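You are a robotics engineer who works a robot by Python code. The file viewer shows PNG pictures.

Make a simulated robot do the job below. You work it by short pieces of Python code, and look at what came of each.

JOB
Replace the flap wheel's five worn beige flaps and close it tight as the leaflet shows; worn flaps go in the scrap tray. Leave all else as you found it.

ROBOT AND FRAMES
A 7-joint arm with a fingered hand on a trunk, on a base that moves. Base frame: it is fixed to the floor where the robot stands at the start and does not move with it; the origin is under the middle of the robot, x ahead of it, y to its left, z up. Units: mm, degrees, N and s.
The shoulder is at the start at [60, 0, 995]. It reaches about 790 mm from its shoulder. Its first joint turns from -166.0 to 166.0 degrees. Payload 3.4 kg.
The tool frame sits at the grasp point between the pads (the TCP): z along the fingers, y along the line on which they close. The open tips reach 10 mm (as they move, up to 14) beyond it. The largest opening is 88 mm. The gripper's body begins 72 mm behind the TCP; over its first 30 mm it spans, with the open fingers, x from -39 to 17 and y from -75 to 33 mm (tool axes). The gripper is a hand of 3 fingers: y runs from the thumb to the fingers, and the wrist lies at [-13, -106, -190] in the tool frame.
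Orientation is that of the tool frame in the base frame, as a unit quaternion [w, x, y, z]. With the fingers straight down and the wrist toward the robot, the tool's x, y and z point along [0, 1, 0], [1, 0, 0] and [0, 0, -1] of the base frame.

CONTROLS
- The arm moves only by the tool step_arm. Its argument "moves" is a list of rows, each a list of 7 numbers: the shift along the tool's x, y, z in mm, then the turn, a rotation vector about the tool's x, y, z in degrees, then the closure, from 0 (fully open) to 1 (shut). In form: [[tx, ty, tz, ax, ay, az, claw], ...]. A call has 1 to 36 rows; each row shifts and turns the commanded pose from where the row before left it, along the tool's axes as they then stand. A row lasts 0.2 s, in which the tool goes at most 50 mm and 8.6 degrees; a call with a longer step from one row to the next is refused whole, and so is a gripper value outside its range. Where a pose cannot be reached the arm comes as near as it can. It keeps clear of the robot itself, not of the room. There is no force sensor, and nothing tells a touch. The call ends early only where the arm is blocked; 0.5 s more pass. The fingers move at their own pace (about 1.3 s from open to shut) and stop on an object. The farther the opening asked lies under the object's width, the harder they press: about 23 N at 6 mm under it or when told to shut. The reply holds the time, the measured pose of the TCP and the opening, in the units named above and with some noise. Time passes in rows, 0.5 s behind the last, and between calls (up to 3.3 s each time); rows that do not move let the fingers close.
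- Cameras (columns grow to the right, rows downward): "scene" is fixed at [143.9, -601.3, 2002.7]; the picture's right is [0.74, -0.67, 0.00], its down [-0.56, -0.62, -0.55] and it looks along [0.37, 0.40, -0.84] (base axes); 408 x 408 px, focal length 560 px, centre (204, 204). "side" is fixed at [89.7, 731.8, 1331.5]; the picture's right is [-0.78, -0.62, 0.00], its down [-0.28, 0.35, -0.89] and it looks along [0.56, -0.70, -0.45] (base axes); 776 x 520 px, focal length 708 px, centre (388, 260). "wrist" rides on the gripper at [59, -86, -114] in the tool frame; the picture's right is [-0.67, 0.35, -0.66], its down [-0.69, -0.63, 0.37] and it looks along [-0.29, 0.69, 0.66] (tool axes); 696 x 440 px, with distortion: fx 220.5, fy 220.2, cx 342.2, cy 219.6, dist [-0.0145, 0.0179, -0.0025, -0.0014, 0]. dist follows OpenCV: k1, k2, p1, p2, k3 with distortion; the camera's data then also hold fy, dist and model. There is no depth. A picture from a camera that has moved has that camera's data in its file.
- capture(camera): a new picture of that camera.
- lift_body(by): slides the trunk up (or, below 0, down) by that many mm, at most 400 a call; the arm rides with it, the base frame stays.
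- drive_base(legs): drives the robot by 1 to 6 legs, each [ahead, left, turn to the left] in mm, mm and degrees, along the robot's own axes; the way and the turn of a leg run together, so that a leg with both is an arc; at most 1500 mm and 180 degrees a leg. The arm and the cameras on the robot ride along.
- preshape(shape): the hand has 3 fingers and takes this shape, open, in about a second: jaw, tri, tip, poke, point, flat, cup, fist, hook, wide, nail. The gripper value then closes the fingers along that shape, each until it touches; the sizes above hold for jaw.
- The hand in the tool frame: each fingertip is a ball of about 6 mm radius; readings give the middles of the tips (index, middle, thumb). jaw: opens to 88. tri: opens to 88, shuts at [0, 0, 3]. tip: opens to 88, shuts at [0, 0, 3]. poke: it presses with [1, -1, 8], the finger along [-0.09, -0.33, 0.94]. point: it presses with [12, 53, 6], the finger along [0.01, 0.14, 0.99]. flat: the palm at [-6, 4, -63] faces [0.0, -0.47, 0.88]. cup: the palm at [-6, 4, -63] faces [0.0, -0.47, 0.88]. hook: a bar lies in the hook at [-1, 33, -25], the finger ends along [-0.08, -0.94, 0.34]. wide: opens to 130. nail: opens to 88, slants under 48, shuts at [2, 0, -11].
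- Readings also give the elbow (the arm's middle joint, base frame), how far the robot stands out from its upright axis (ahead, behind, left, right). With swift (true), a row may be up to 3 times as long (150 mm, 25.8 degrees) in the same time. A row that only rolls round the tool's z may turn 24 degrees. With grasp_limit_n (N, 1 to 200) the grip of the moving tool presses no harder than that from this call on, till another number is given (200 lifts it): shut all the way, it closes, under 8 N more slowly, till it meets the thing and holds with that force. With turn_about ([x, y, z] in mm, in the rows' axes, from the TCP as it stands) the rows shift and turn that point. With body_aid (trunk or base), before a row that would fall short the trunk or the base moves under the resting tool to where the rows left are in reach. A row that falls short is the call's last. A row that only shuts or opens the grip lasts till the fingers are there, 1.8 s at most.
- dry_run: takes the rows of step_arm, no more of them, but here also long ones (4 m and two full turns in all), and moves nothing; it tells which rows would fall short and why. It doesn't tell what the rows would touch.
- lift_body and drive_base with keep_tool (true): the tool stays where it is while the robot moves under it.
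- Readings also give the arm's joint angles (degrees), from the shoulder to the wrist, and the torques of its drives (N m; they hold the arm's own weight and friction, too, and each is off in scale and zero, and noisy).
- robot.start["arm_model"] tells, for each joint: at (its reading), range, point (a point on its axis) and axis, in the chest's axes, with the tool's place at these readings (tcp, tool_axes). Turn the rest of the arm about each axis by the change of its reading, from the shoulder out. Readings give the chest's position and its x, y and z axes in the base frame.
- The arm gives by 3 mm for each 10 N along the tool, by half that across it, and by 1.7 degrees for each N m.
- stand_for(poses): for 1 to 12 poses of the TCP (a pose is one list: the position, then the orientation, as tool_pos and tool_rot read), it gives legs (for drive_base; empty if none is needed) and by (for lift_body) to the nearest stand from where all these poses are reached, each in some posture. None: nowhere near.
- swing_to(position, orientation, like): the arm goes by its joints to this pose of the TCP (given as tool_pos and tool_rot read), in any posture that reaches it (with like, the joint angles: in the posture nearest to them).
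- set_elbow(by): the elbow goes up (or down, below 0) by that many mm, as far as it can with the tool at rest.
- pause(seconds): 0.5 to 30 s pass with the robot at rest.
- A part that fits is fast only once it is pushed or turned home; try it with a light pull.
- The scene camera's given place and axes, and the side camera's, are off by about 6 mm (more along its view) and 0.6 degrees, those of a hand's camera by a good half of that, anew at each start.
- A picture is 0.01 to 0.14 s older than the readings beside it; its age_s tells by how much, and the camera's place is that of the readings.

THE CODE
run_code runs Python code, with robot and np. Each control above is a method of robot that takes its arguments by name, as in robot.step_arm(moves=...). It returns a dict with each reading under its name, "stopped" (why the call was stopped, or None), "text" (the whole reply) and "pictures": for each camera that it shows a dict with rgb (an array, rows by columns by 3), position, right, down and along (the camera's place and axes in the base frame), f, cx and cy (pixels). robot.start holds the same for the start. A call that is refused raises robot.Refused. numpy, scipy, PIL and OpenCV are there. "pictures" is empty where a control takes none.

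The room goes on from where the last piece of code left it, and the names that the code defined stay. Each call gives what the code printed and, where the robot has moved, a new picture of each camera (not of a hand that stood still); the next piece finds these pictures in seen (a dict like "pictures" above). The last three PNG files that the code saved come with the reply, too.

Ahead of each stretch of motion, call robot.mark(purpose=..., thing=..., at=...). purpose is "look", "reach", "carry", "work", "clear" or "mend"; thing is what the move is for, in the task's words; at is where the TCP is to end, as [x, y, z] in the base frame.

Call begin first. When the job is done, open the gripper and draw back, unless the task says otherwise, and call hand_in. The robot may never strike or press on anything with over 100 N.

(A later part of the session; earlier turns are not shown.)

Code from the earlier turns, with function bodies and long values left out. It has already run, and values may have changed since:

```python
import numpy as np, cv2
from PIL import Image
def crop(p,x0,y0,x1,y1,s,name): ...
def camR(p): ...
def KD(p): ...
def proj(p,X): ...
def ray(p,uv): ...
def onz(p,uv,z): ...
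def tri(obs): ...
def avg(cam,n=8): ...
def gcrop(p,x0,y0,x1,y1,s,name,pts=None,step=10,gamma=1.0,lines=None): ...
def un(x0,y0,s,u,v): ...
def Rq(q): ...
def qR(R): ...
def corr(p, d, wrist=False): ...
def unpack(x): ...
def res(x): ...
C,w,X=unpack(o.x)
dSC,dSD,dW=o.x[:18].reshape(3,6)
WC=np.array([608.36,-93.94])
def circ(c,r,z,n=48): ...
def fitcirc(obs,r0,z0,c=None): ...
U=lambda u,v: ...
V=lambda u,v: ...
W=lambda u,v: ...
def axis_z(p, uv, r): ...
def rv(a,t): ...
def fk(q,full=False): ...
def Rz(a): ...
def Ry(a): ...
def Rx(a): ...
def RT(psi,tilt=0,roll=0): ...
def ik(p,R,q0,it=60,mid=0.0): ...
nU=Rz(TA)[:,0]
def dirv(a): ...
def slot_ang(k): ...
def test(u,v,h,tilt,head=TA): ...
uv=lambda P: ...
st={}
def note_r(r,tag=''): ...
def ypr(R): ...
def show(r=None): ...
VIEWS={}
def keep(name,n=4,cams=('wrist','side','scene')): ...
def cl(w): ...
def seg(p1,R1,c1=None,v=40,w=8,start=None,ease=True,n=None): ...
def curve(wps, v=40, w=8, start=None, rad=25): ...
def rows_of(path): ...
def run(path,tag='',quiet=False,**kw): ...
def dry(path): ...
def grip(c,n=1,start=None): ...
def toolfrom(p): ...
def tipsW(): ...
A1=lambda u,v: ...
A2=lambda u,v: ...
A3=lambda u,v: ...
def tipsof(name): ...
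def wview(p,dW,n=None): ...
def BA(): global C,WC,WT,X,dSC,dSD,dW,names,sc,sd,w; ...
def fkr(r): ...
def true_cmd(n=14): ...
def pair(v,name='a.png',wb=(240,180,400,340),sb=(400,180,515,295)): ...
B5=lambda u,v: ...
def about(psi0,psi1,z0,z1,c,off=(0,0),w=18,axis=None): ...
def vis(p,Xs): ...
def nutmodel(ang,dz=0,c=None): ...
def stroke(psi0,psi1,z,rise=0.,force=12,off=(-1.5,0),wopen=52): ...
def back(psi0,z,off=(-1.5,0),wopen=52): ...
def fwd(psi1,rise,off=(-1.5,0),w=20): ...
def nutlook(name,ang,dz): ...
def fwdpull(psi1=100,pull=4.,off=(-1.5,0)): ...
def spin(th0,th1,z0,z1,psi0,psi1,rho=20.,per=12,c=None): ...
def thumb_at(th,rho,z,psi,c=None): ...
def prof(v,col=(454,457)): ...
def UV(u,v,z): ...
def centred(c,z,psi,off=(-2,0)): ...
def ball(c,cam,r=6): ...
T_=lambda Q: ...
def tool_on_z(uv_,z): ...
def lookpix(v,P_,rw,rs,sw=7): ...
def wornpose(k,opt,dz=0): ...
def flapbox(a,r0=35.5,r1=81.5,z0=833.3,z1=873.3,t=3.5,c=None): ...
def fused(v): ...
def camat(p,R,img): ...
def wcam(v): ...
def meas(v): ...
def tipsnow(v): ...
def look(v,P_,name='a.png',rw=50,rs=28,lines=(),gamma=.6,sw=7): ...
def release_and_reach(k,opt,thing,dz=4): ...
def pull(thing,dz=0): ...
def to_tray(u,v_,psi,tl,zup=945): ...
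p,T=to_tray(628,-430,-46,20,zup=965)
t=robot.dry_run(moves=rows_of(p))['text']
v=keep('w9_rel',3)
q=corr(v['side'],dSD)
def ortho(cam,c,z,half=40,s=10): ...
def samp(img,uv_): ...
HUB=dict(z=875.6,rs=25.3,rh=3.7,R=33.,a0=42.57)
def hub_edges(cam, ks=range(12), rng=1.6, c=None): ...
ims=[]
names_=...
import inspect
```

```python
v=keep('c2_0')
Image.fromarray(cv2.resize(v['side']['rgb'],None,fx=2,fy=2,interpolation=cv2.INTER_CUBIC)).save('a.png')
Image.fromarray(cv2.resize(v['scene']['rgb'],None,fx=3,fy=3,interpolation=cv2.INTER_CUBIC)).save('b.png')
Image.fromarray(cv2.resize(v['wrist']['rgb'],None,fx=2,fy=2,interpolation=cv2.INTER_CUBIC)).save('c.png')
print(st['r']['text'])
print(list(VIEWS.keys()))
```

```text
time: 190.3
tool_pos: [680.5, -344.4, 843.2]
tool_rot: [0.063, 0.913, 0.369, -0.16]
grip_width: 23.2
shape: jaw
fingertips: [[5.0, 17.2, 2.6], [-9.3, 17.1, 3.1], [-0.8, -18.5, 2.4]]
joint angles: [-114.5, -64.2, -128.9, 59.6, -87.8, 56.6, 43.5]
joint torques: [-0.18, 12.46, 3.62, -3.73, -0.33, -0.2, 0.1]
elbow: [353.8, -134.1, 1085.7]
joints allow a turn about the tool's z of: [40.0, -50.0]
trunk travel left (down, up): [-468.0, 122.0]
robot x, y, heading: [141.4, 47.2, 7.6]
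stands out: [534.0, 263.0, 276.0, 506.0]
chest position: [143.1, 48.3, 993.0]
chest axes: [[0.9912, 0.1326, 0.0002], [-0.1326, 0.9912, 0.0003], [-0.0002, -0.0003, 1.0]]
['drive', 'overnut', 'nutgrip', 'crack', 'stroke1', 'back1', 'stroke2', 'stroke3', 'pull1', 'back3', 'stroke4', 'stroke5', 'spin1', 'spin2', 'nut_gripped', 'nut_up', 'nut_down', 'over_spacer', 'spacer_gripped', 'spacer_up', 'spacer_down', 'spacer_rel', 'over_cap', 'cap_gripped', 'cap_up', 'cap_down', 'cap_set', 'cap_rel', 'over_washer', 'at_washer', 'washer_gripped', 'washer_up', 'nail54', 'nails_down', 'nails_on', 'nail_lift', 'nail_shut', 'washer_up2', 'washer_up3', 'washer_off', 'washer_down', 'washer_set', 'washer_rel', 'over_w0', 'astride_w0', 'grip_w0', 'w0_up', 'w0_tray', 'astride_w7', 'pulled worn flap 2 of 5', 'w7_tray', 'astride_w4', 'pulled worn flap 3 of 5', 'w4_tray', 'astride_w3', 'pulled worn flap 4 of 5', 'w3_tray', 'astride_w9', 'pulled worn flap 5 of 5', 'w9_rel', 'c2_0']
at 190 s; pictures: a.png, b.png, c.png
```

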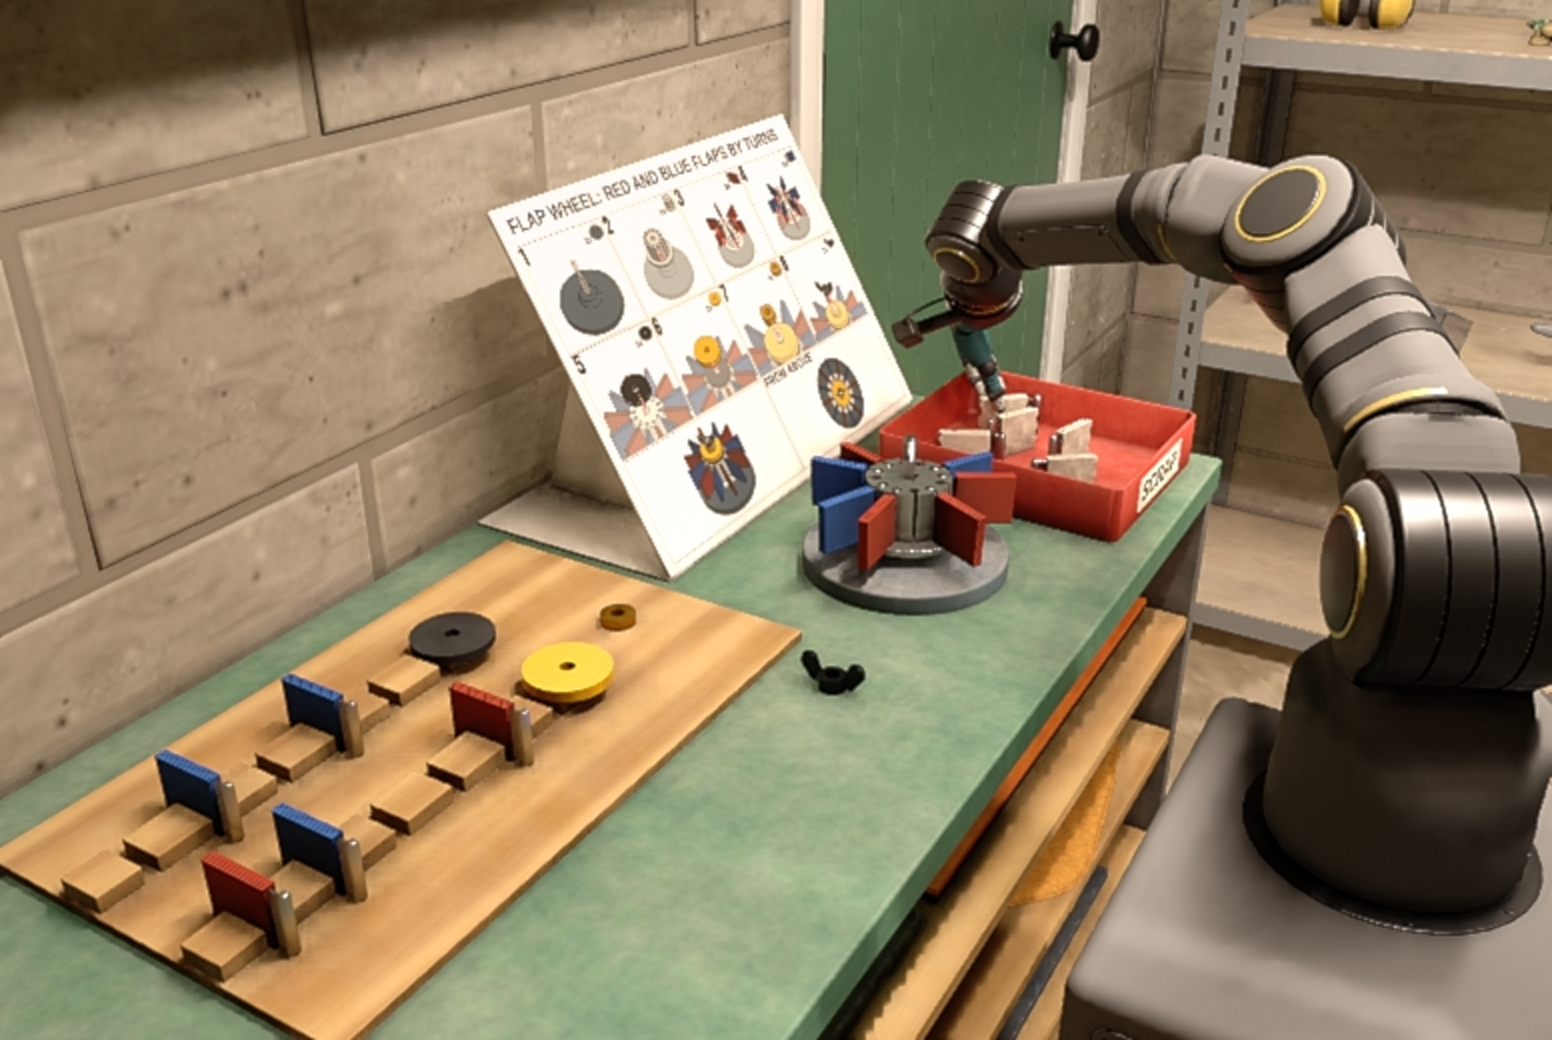

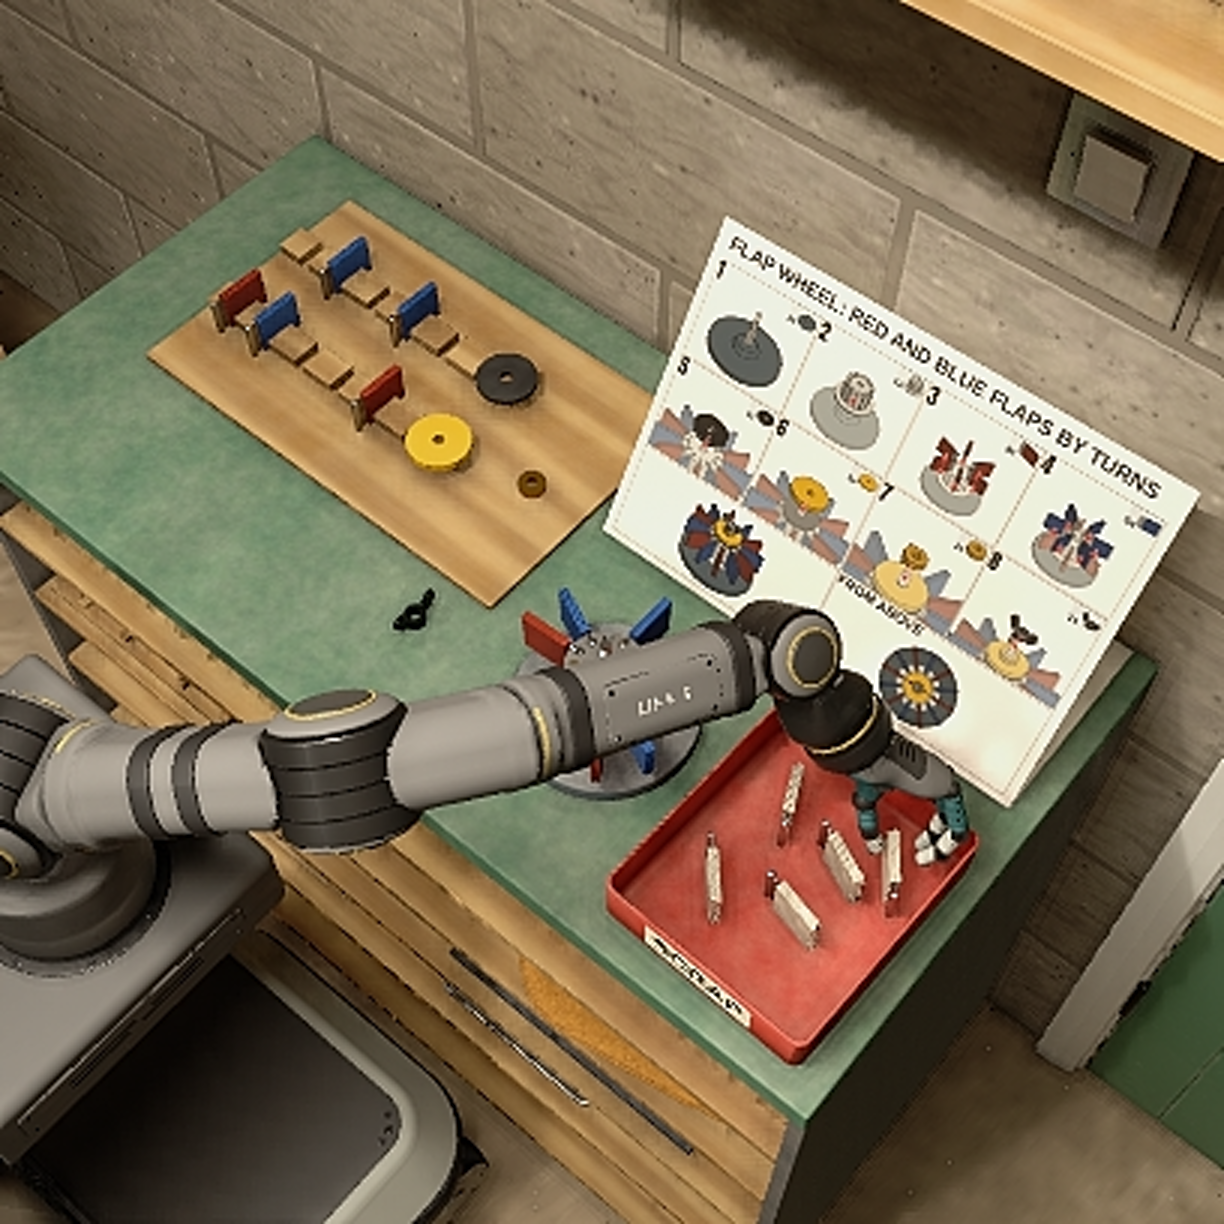

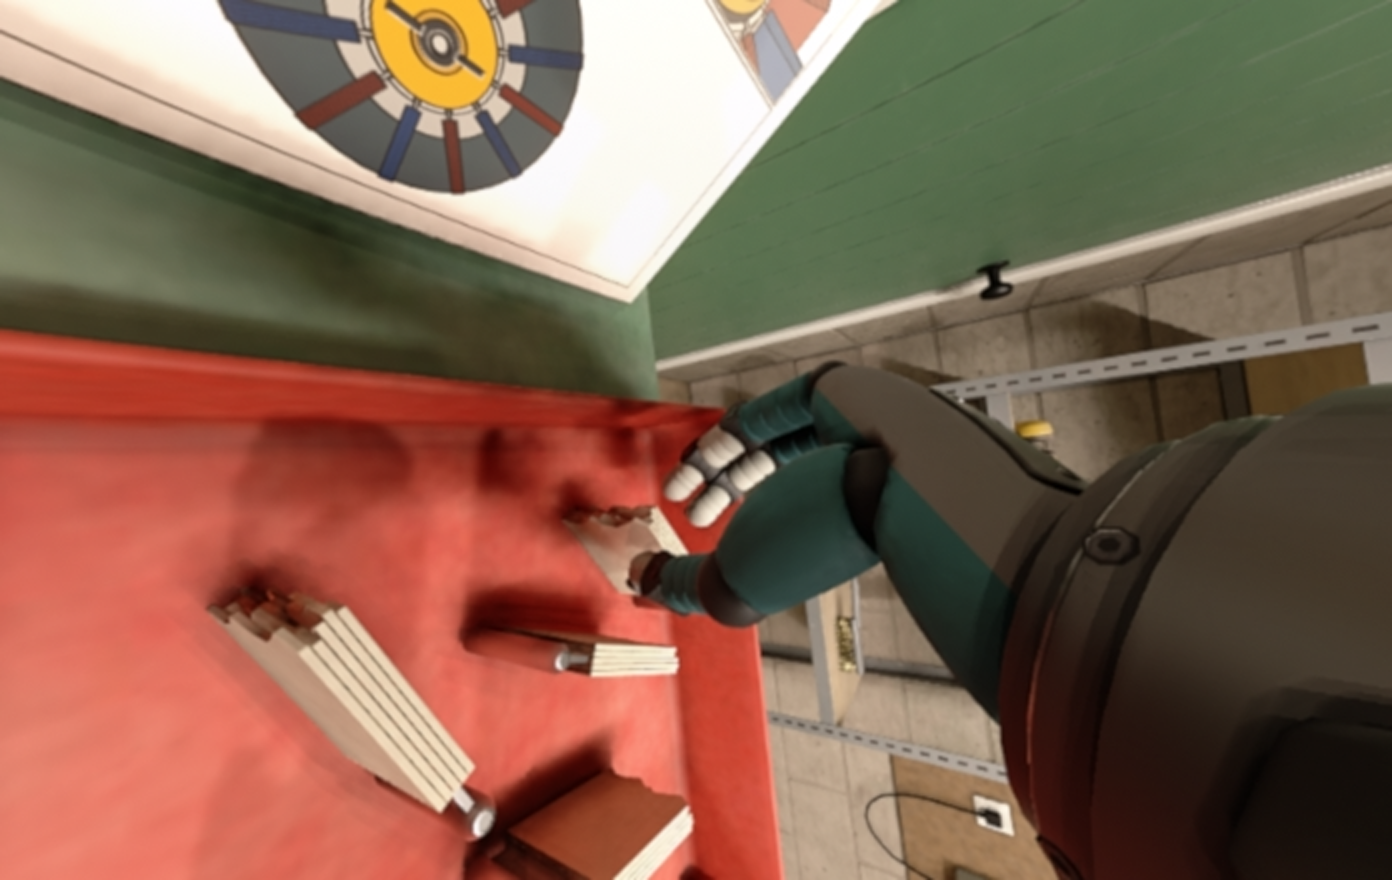

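```python
s=corr(v['side'],dSD)
gcrop(s,60,320,290,500,6,'a.png',pts=proj(s,[X[k] for k in X if k[0] in 'po']),gamma=.8)
def rackpose(name,tilt,dz=0,d=40.):
    zt={0:3,10:3.5,20:4.7,28:5.8}
    off=np.interp(abs(tilt),list(zt),list(zt.values()))
    p=X['p'+name].copy();p[2]=845.5-off+dz
    return p+d*nU
p0=st['cp']
g=rackpose('R2',-10)
path=curve([(np.r_[p0[:2],900],(-46,20),cl(20)),(UV(625,-330,950),(-30,12),cl(20)),(UV(625,-20,950),(45,0),cl(20)),(g+[0,0,70],(97.6,-10),cl(20)),(g+[0,0,22],(97.6,-10),cl(20))],v=45,w=8.3,rad=40)
print(len(path));dry(path)
```

```text
21
every row is in reach
fingertips at the last pose, as now bent (base frame): [[672.0, 294.0, 862.0], [685.0, 296.0, 859.0], [682.0, 260.0, 862.0]]
at 190 s; pictures: scene, wrist, side, a.png
```

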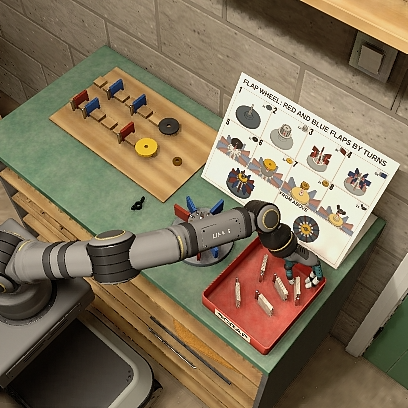

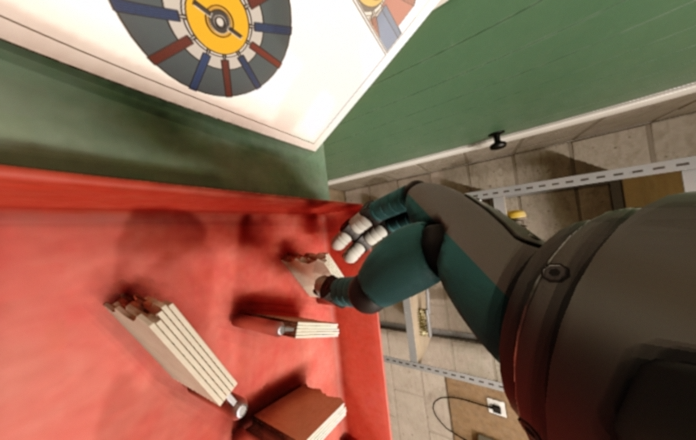

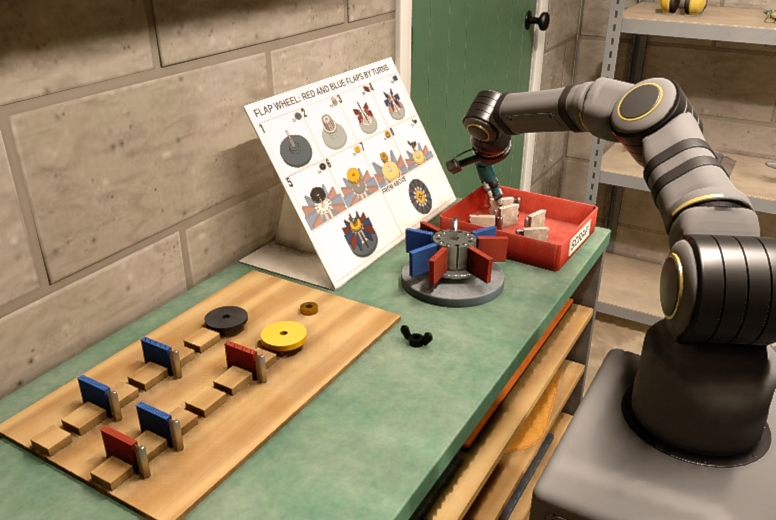

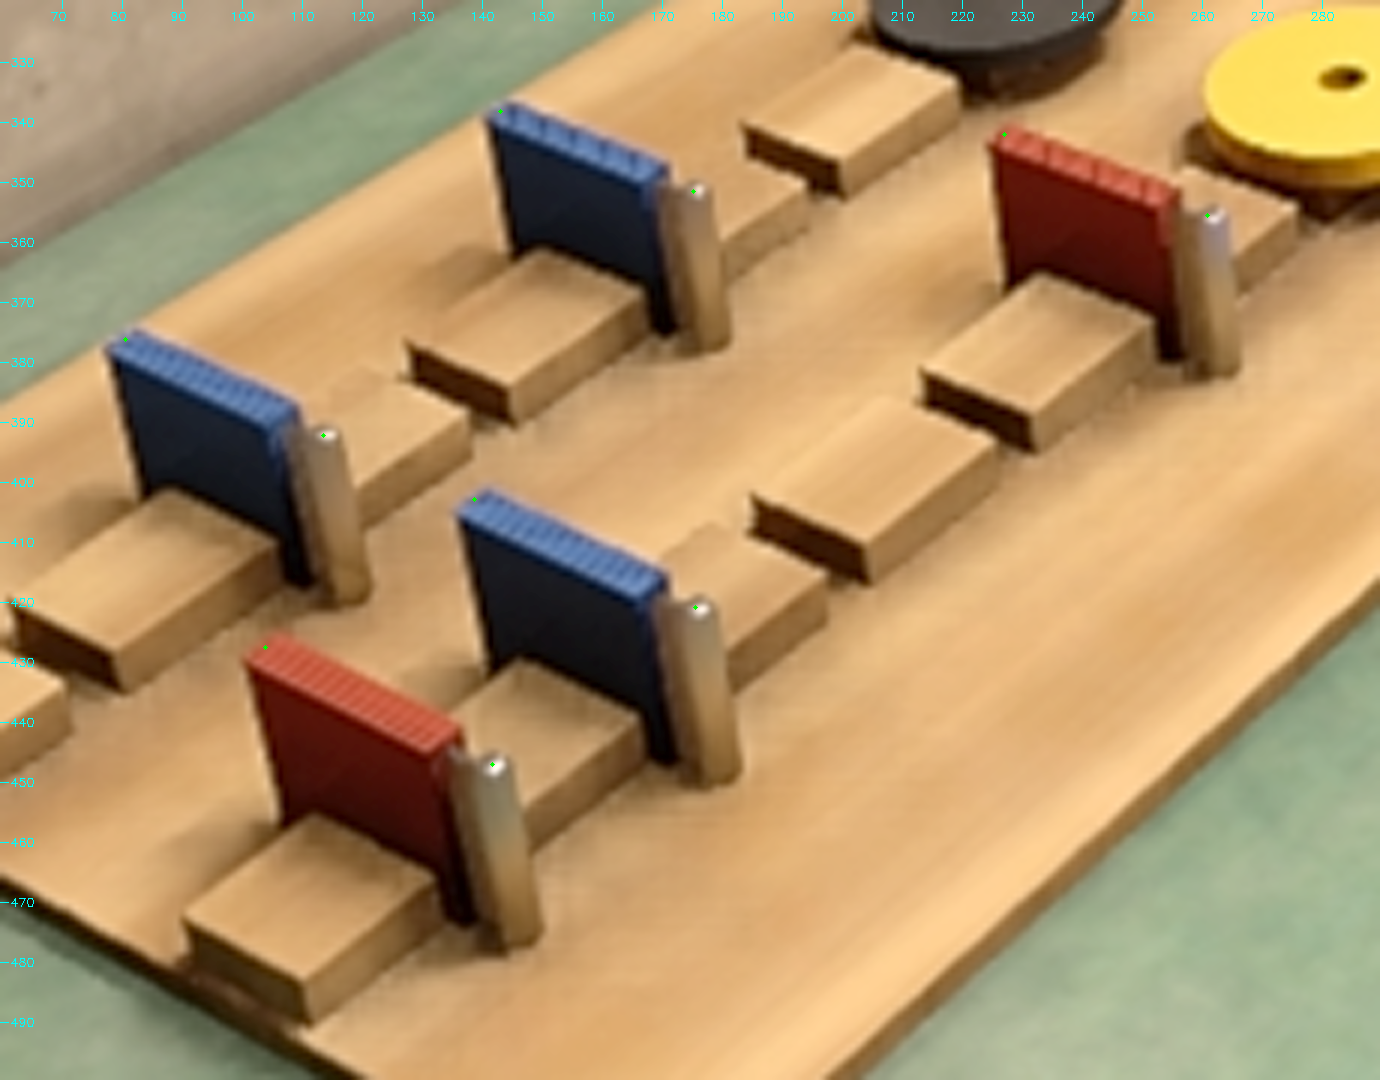

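```python
robot.mark(purpose='reach',thing='new red flap',at=[float(x) for x in g])
run(path,'to R2')
v=keep('over_R2')
print(meas(v)-st['cp'],st['r']['joint angles'])
def flapmodel(pin,a,ztop,L=56.2,t=3.25,h=40):
    # pin centre (xy), direction of the pad, height of the pad's top
    c=np.r_[pin[:2],0];d=dirv(a);n=dirv(a+90);Z=np.array([0,0,1.])
    top=np.array([c+r*d+s*t*n+ztop*Z for r,s in [(10.2,1),(L,1),(L,-1),(10.2,-1),(10.2,1)]])
    return [top,top-h*Z,circ(c+ztop*Z,3.25),circ(c+(ztop-h)*Z,3.25)]
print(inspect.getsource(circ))
fw,fs=look(v,X['pR2']+25*nU+[0,0,-10],rw=70,rs=35,lines=flapmodel(X['pR2'],7.6,845.5))
```

```text
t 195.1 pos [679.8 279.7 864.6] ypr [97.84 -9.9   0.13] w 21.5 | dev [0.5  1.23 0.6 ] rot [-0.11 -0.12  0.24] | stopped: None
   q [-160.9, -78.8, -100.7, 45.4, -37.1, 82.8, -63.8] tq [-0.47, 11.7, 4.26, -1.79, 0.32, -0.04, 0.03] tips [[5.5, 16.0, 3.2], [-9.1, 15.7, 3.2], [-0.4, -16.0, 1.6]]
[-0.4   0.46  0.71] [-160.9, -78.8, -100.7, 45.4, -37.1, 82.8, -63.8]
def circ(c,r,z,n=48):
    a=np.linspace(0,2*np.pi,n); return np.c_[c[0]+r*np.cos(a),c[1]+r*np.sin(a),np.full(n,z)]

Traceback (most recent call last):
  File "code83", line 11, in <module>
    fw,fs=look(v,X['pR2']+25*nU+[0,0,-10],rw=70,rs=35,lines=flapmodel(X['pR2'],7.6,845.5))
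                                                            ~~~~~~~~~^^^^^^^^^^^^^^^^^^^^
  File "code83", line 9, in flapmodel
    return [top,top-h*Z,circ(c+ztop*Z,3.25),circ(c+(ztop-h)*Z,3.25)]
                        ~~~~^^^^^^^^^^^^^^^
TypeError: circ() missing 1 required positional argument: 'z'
at 195 s; pictures: scene, wrist, side
```

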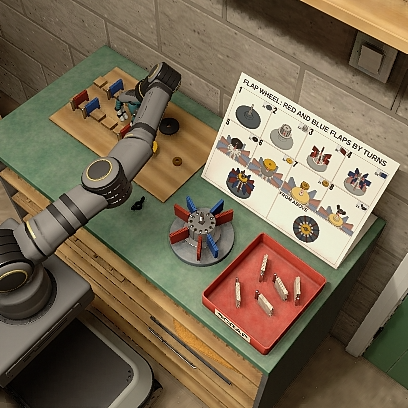

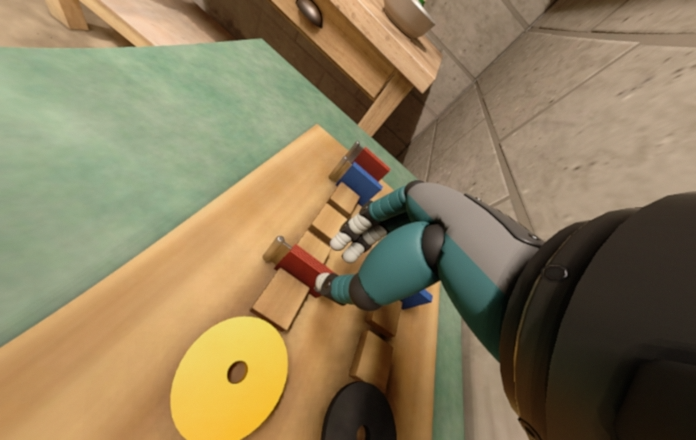

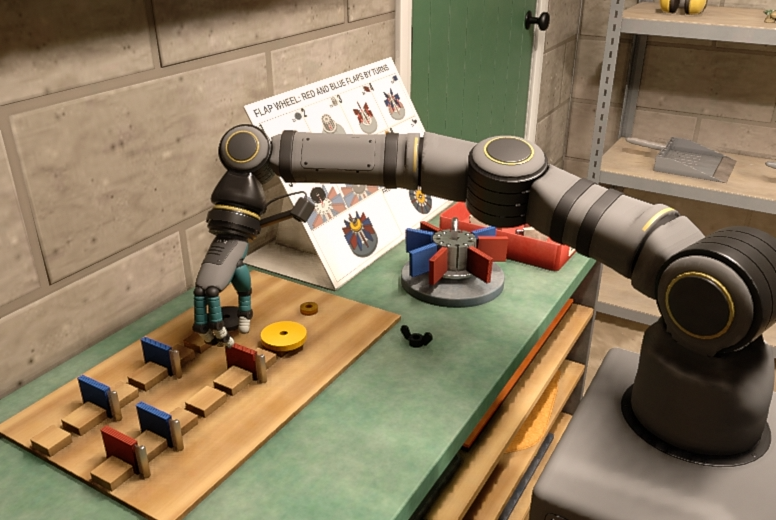

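```python
def flapmodel(pin,a,ztop,L=56.2,t=3.25,h=40):
    c=np.r_[pin[:2],0];d=dirv(a);n=dirv(a+90);Z=np.array([0,0,1.])
    top=np.array([c+r*d+s*t*n+ztop*Z for r,s in [(10.2,1),(L,1),(L,-1),(10.2,-1),(10.2,1)]])
    return [top,top-h*Z,circ(c,3.25,ztop),circ(c,3.25,ztop-h)]
fw,fs=look(v,X['pR2']+20*nU+[0,0,-15],rw=42,rs=30,lines=flapmodel(X['pR2'],7.6,845.5))
fw,fs=look(v,X['pR2']+20*nU+[0,0,-15],name='b.png',rw=42,rs=30)
```

```text
at 195 s; pictures: a.png, b.png
```

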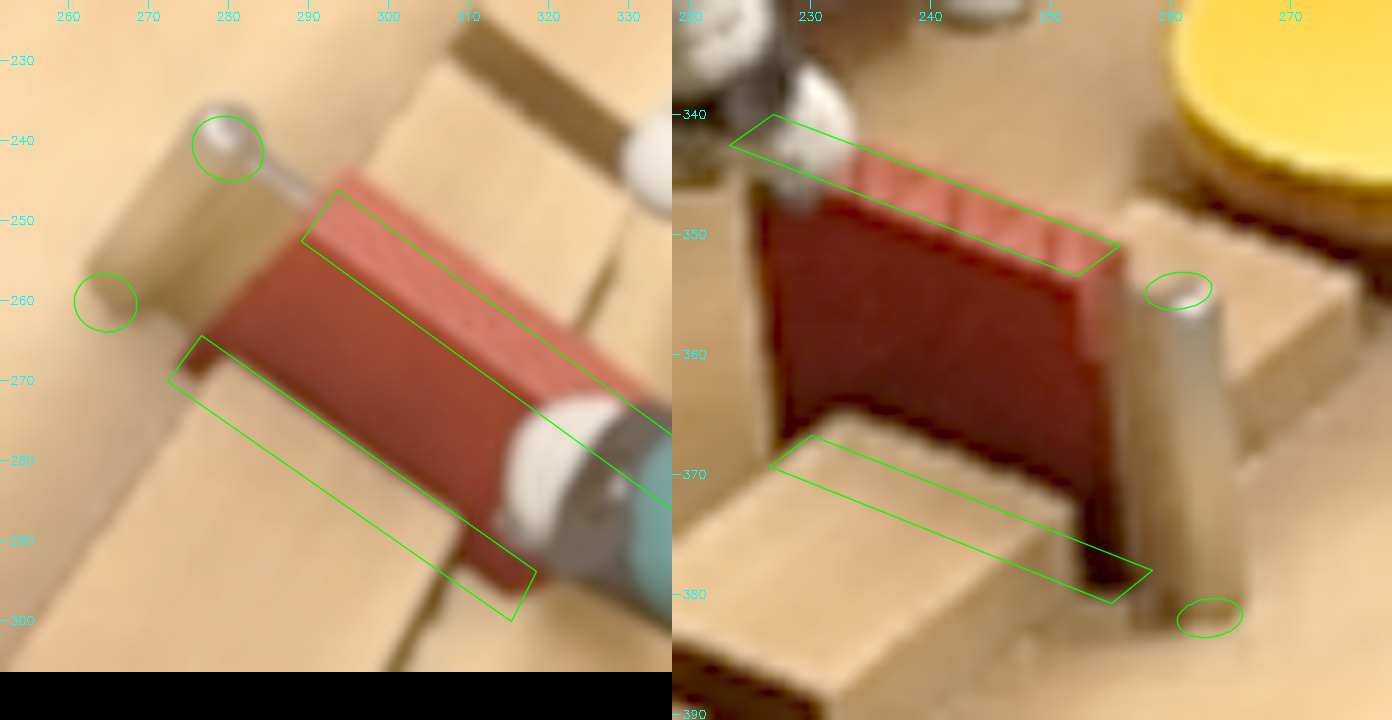

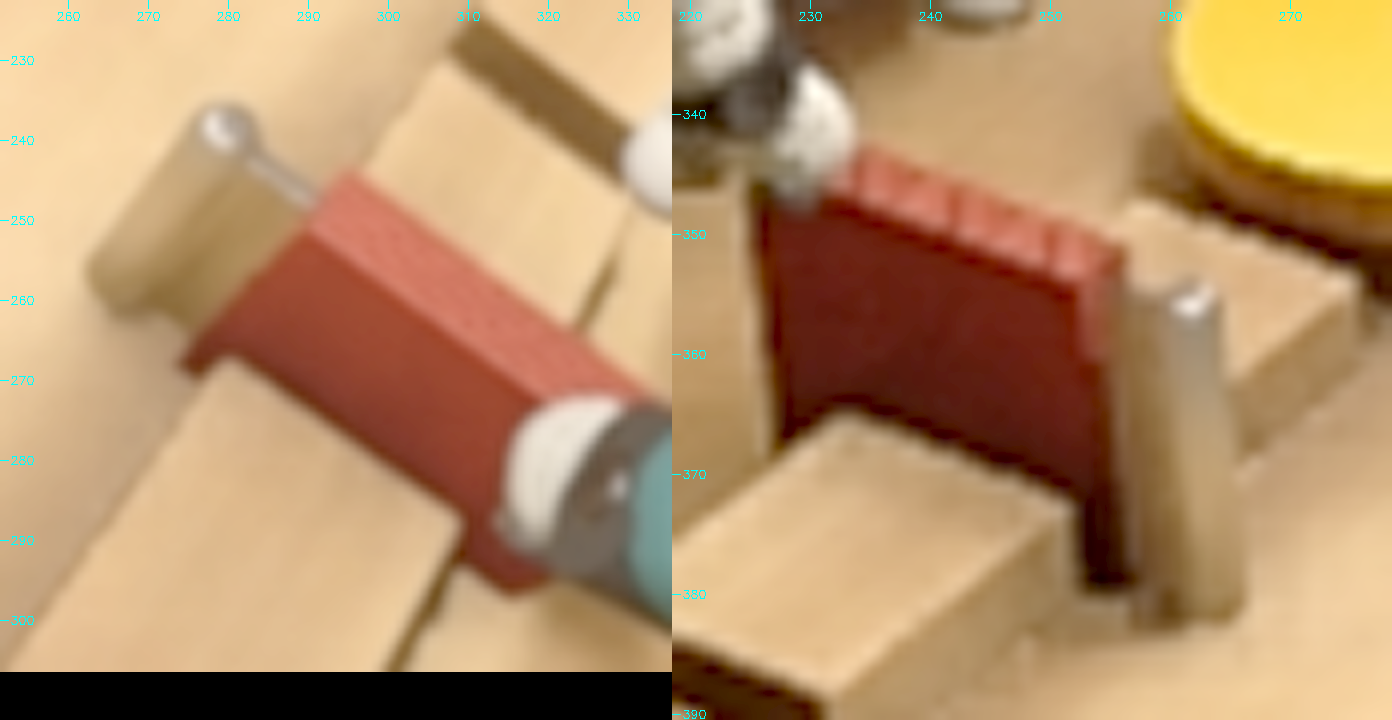

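```python
for nm,a,b in [('pin top',(224,127),(1191,297)),('pad top in far',(352,169),(1083,291)),('pad top in near',(310,222),(1124,249))]:
    P_,e=tri([fw(*a),fs(*b)]);print(nm,P_.round(1),np.round(uv(P_),1),e)
for nm,a in [('pin top',(224,127)),('pad top in far',(352,169)),('pad top in near',(310,222)),('far edge',(640,388)),('near edge',(540,403))]:
    c,q=fw(*a);print(nm,np.round(uv(onz(c,q,845.8)),1))
for nm,a in [('bottom near in',(177,362)),('bottom near out',(513,600))]:
    c,q=fw(*a);print(nm,np.round(uv(onz(c,q,806)),1))
print(np.round(uv(meas(v)),1),[np.round(uv(t),1) for t in tipsnow(v)])
```

```text
pin top [637.7 273.8 846. ] [668.3 187.1 846. ] [array([-0.68, -0.02]), array([-0.39, -0.1 ])]
pad top in far [648.1 279.5 845.6] [679.4 191.3 845.6] [array([-1.53, -0.05]), array([-0.9 , -0.29])]
pad top in near [649.1 272.4 846.2] [679.5 184.2 846.2] [array([-0.89, -0.02]), array([-0.51, -0.15])]
pin top [668.7 187.5 845.8]
pad top in far [680.3 192.  845.8]
pad top in near [680.  184.9 845.8]
far edge [715.1 191.4 845.8]
near edge [707.1 183.7 845.8]
bottom near in [680.  185.1 806. ]
bottom near out [725.3 184.9 806. ]
[709.8 186.7 864.7] [array([703.8, 202.7, 862.5]), array([718.2, 202.4, 860. ]), array([710. , 170.7, 863.1])]
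at 195 s; pictures: none, as the robot has not moved
```

```python
g=UV(709.3,187.9,841.6)
robot.mark(purpose='reach',thing='new red flap',at=[float(x) for x in g])
path=seg(g,RT(97.6,-10),v=12)
path+=grip(path[-1][2],1,path[-1])+grip(1.,2,path[-1])
run(path,'grip R2',grasp_limit_n=200)
v=keep('grip_R2')
print(np.round(uv(meas(v)),1),[np.round(uv(t),1) for t in tipsnow(v)])
fw,fs=look(v,X['pR2']+20*nU+[0,0,-15],rw=50,rs=30,lines=flapmodel(UV(668.5,187.7,0),7.6,845.8,L=57))
```

```text
t 197.8 pos [678.1 280.6 841.6] ypr [97.84 -9.9   0.13] w 1.2 | dev [-0.12  0.54  0.  ] rot [-0.11 -0.12  0.24] | stopped: None
   q [-160.7, -80.1, -103.7, 46.9, -35.6, 79.8, -65.4] tq [-0.09, 12.32, 4.48, -1.78, 0.12, -0.33, 0.1] tips [[5.7, 6.2, 2.8], [-10.8, 4.5, 3.3], [-0.5, -8.6, 2.1]]
[709.1 188.4 841.5] [array([703. , 194.5, 839.7]), array([719.2, 192.9, 836.4]), array([709.3, 179.8, 839.4])]
at 198 s; pictures: scene, wrist, side, a.png
```

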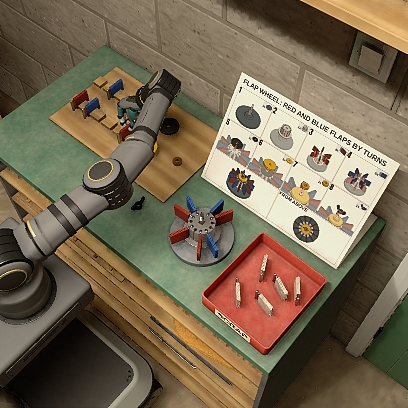

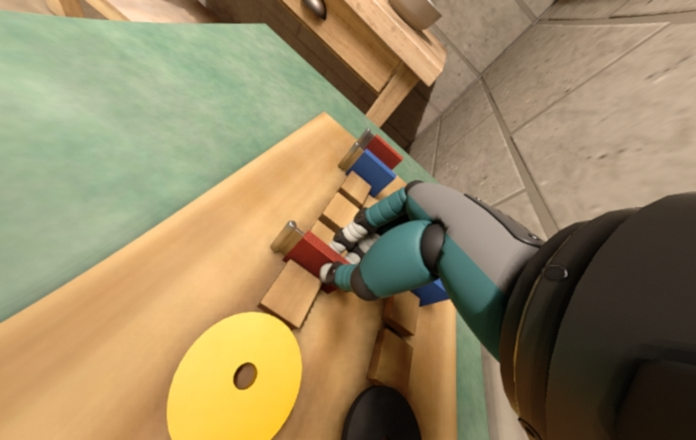

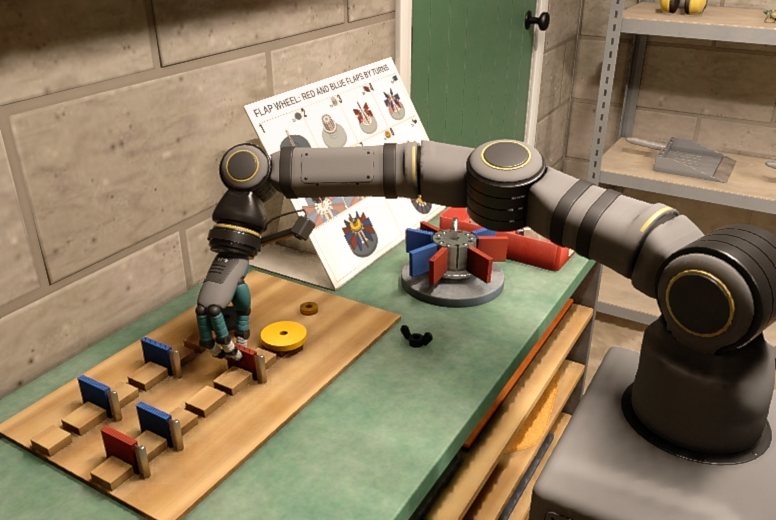

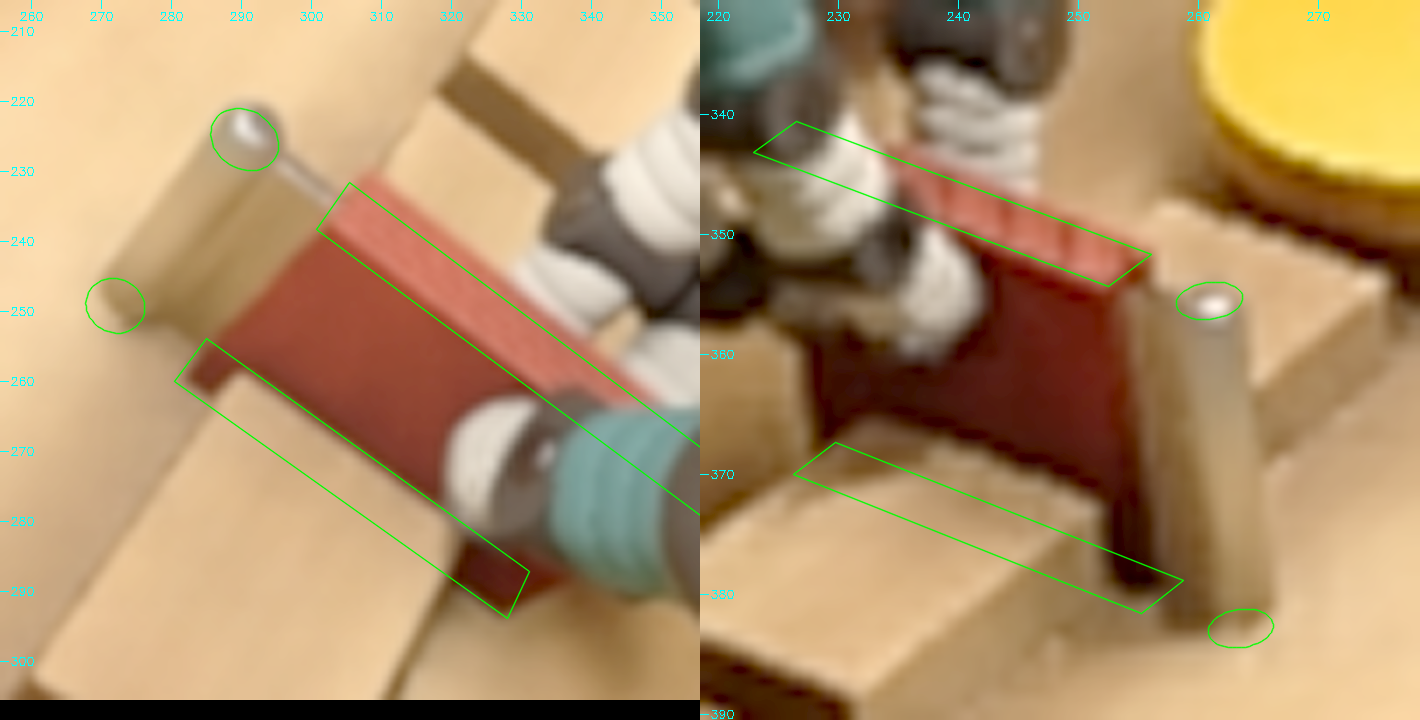

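```python
def slotpose(k,zb,d=40.7,dz=4.2,lat=.6):
    # TCP for a held flap whose bottom is at zb, pin over slot k
    a=slot_ang(k);psi=(a+90+180)%360-180
    return np.r_[WC,zb+40-dz]+(25.3+d)*dirv(a)+lat*dirv(psi),psi
p0=st['cp'];t4,ps=slotpose(4,880.5)
path=seg(p0+[0,0,16],st['cR'],v=10,ease=False)
path+=curve([(p0+[0,0,75],(97.6,-10),1),(UV(640,10,957),(55,-10),1),(np.r_[t4[:2],957],(ps,-10),1),(t4,(ps,-10),1)],v=42,w=8,start=path[-1],rad=35)
print(len(path),t4,ps);dry(path)
robot.mark(purpose='carry',thing='new red flap',at=[float(x) for x in t4])
run(path,'R2 to k4')
v=keep('R2_over')
print(meas(v)-st['cp'])
def slotpin(k): return np.r_[WC,0]+25.3*dirv(slot_ang(k))
def hubl(ks): return [circ(slotpin(k),3.7,875.6) for k in ks]+[circ(WC,33,875.6)]
fw,fs=look(v,slotpin(4)+[0,-10,893],rw=55,rs=30,lines=flapmodel(slotpin(4),slot_ang(4),920.5,L=57)+hubl([3,4,5]))
fw,fs=look(v,slotpin(4)+[0,-10,893],name='b.png',rw=55,rs=30)
```

```text
17 [ 622.73 -157.05  916.3 ] 12.569999999999993
every row is in reach
fingertips at the last pose, as now bent (base frame): [[628.0, -151.0, 914.0], [631.0, -167.0, 911.0], [615.0, -159.0, 914.0]]
t 201.7 pos [ 624.  -158.5  918. ] ypr [12.56 -9.81  0.06] w 0.0 | dev [ 1.27 -1.45  1.7 ] rot [-0.2   0.02 -0.01] | stopped: None
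   q [-80.6, -53.4, -102.3, 92.1, -26.8, 48.8, -28.9] tq [0.17, 8.15, 5.21, -3.27, 0.08, -0.43, 0.12] tips [[1.9, 3.6, 1.6], [-10.3, 6.5, 4.5], [-2.0, -5.4, 1.6]]
[ 0.68 -2.26  2.18]
at 202 s; pictures: scene, wrist, side, a.png, b.png
```

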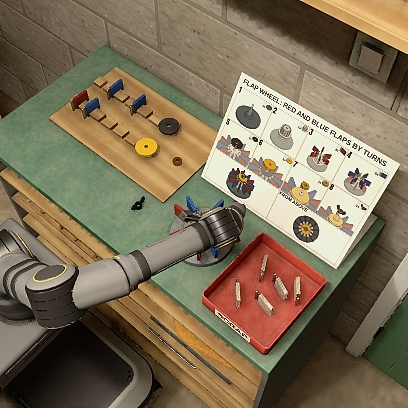

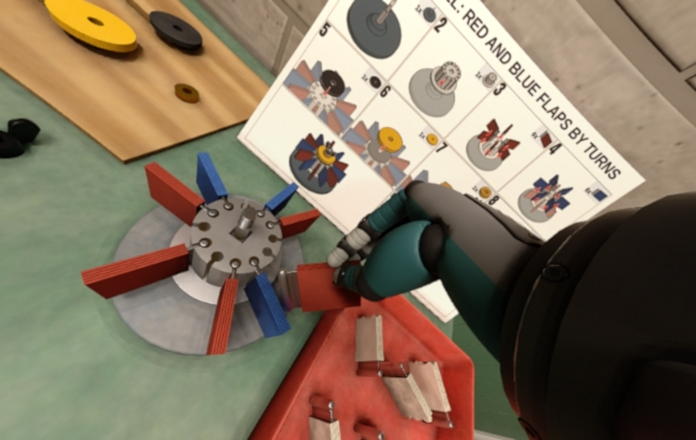

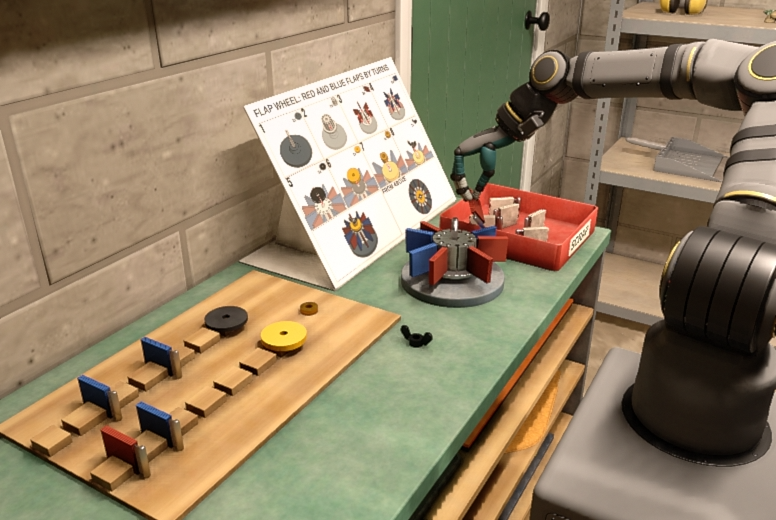

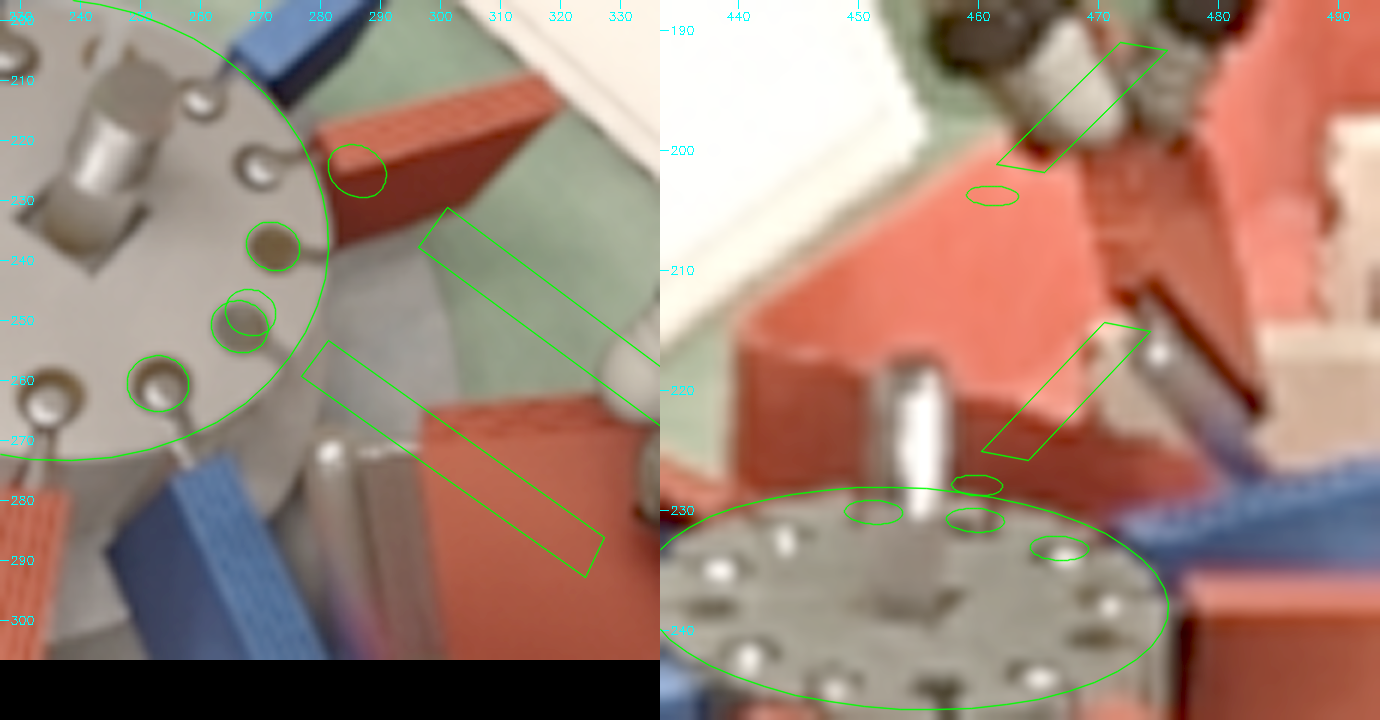

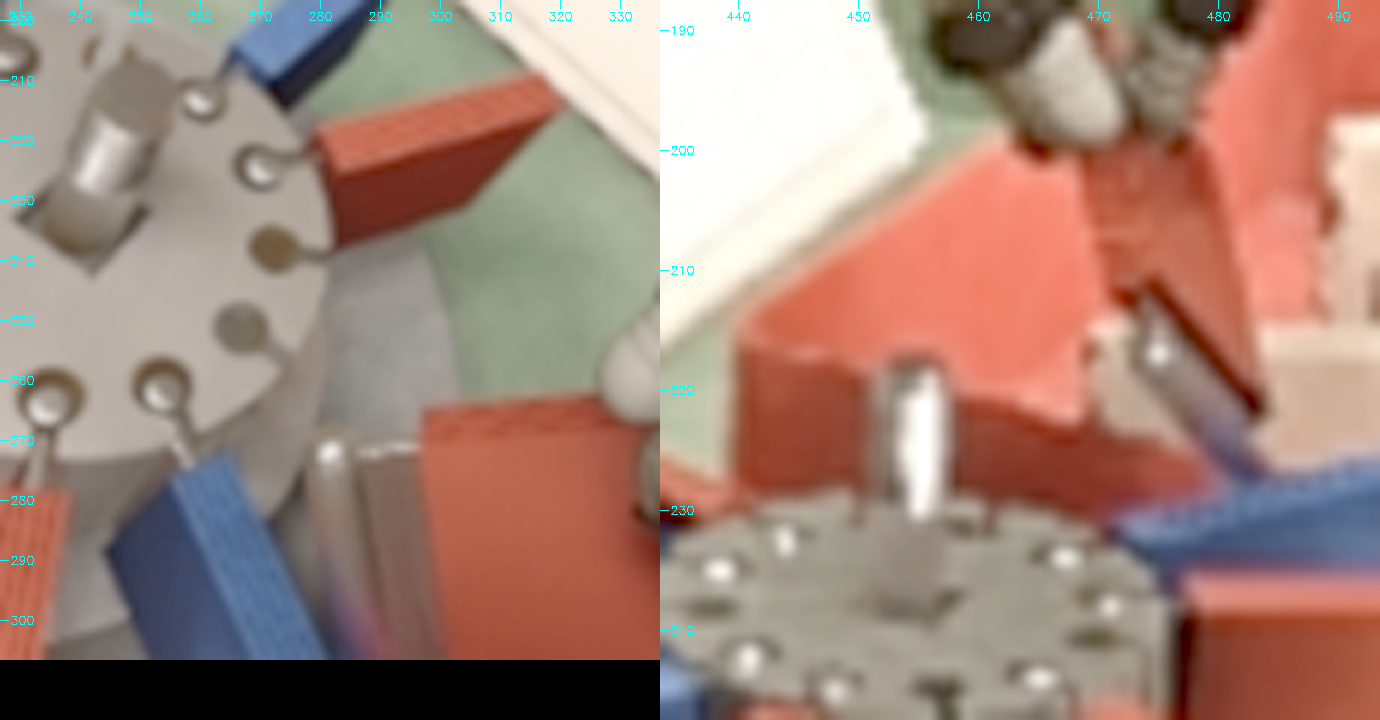

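```python
v=keep('R2_hang')
print(st['r']['text'])
fw,fs=look(v,st['cp']+[-8,0,-22],name='a.png',rw=62,rs=32)
gcrop(corr(v['scene'],dSC),180,190,270,280,10,'b.png',gamma=.7)
```

```text
time: 201.7
tool_pos: [624.0, -158.5, 918.0]
tool_rot: [-0.067, 0.623, 0.777, 0.053]
grip_width: 0.0
shape: jaw
fingertips: [[1.9, 3.6, 1.6], [-10.3, 6.5, 4.5], [-2.0, -5.4, 1.6]]
joint angles: [-80.6, -53.4, -102.3, 92.1, -26.8, 48.8, -28.9]
joint torques: [0.17, 8.15, 5.21, -3.27, 0.08, -0.43, 0.12]
elbow: [228.1, -156.4, 1144.0]
joints allow a turn about the tool's z of: [160.0, -70.0]
trunk travel left (down, up): [-468.0, 122.0]
robot x, y, heading: [141.4, 47.2, 7.6]
stands out: [491.0, 263.0, 276.0, 377.0]
chest position: [141.1, 48.2, 994.6]
chest axes: [[0.9912, 0.1326, 0.0005], [-0.1326, 0.9912, 0.0002], [-0.0005, -0.0002, 1.0]]
at 202 s; pictures: a.png, b.png
```

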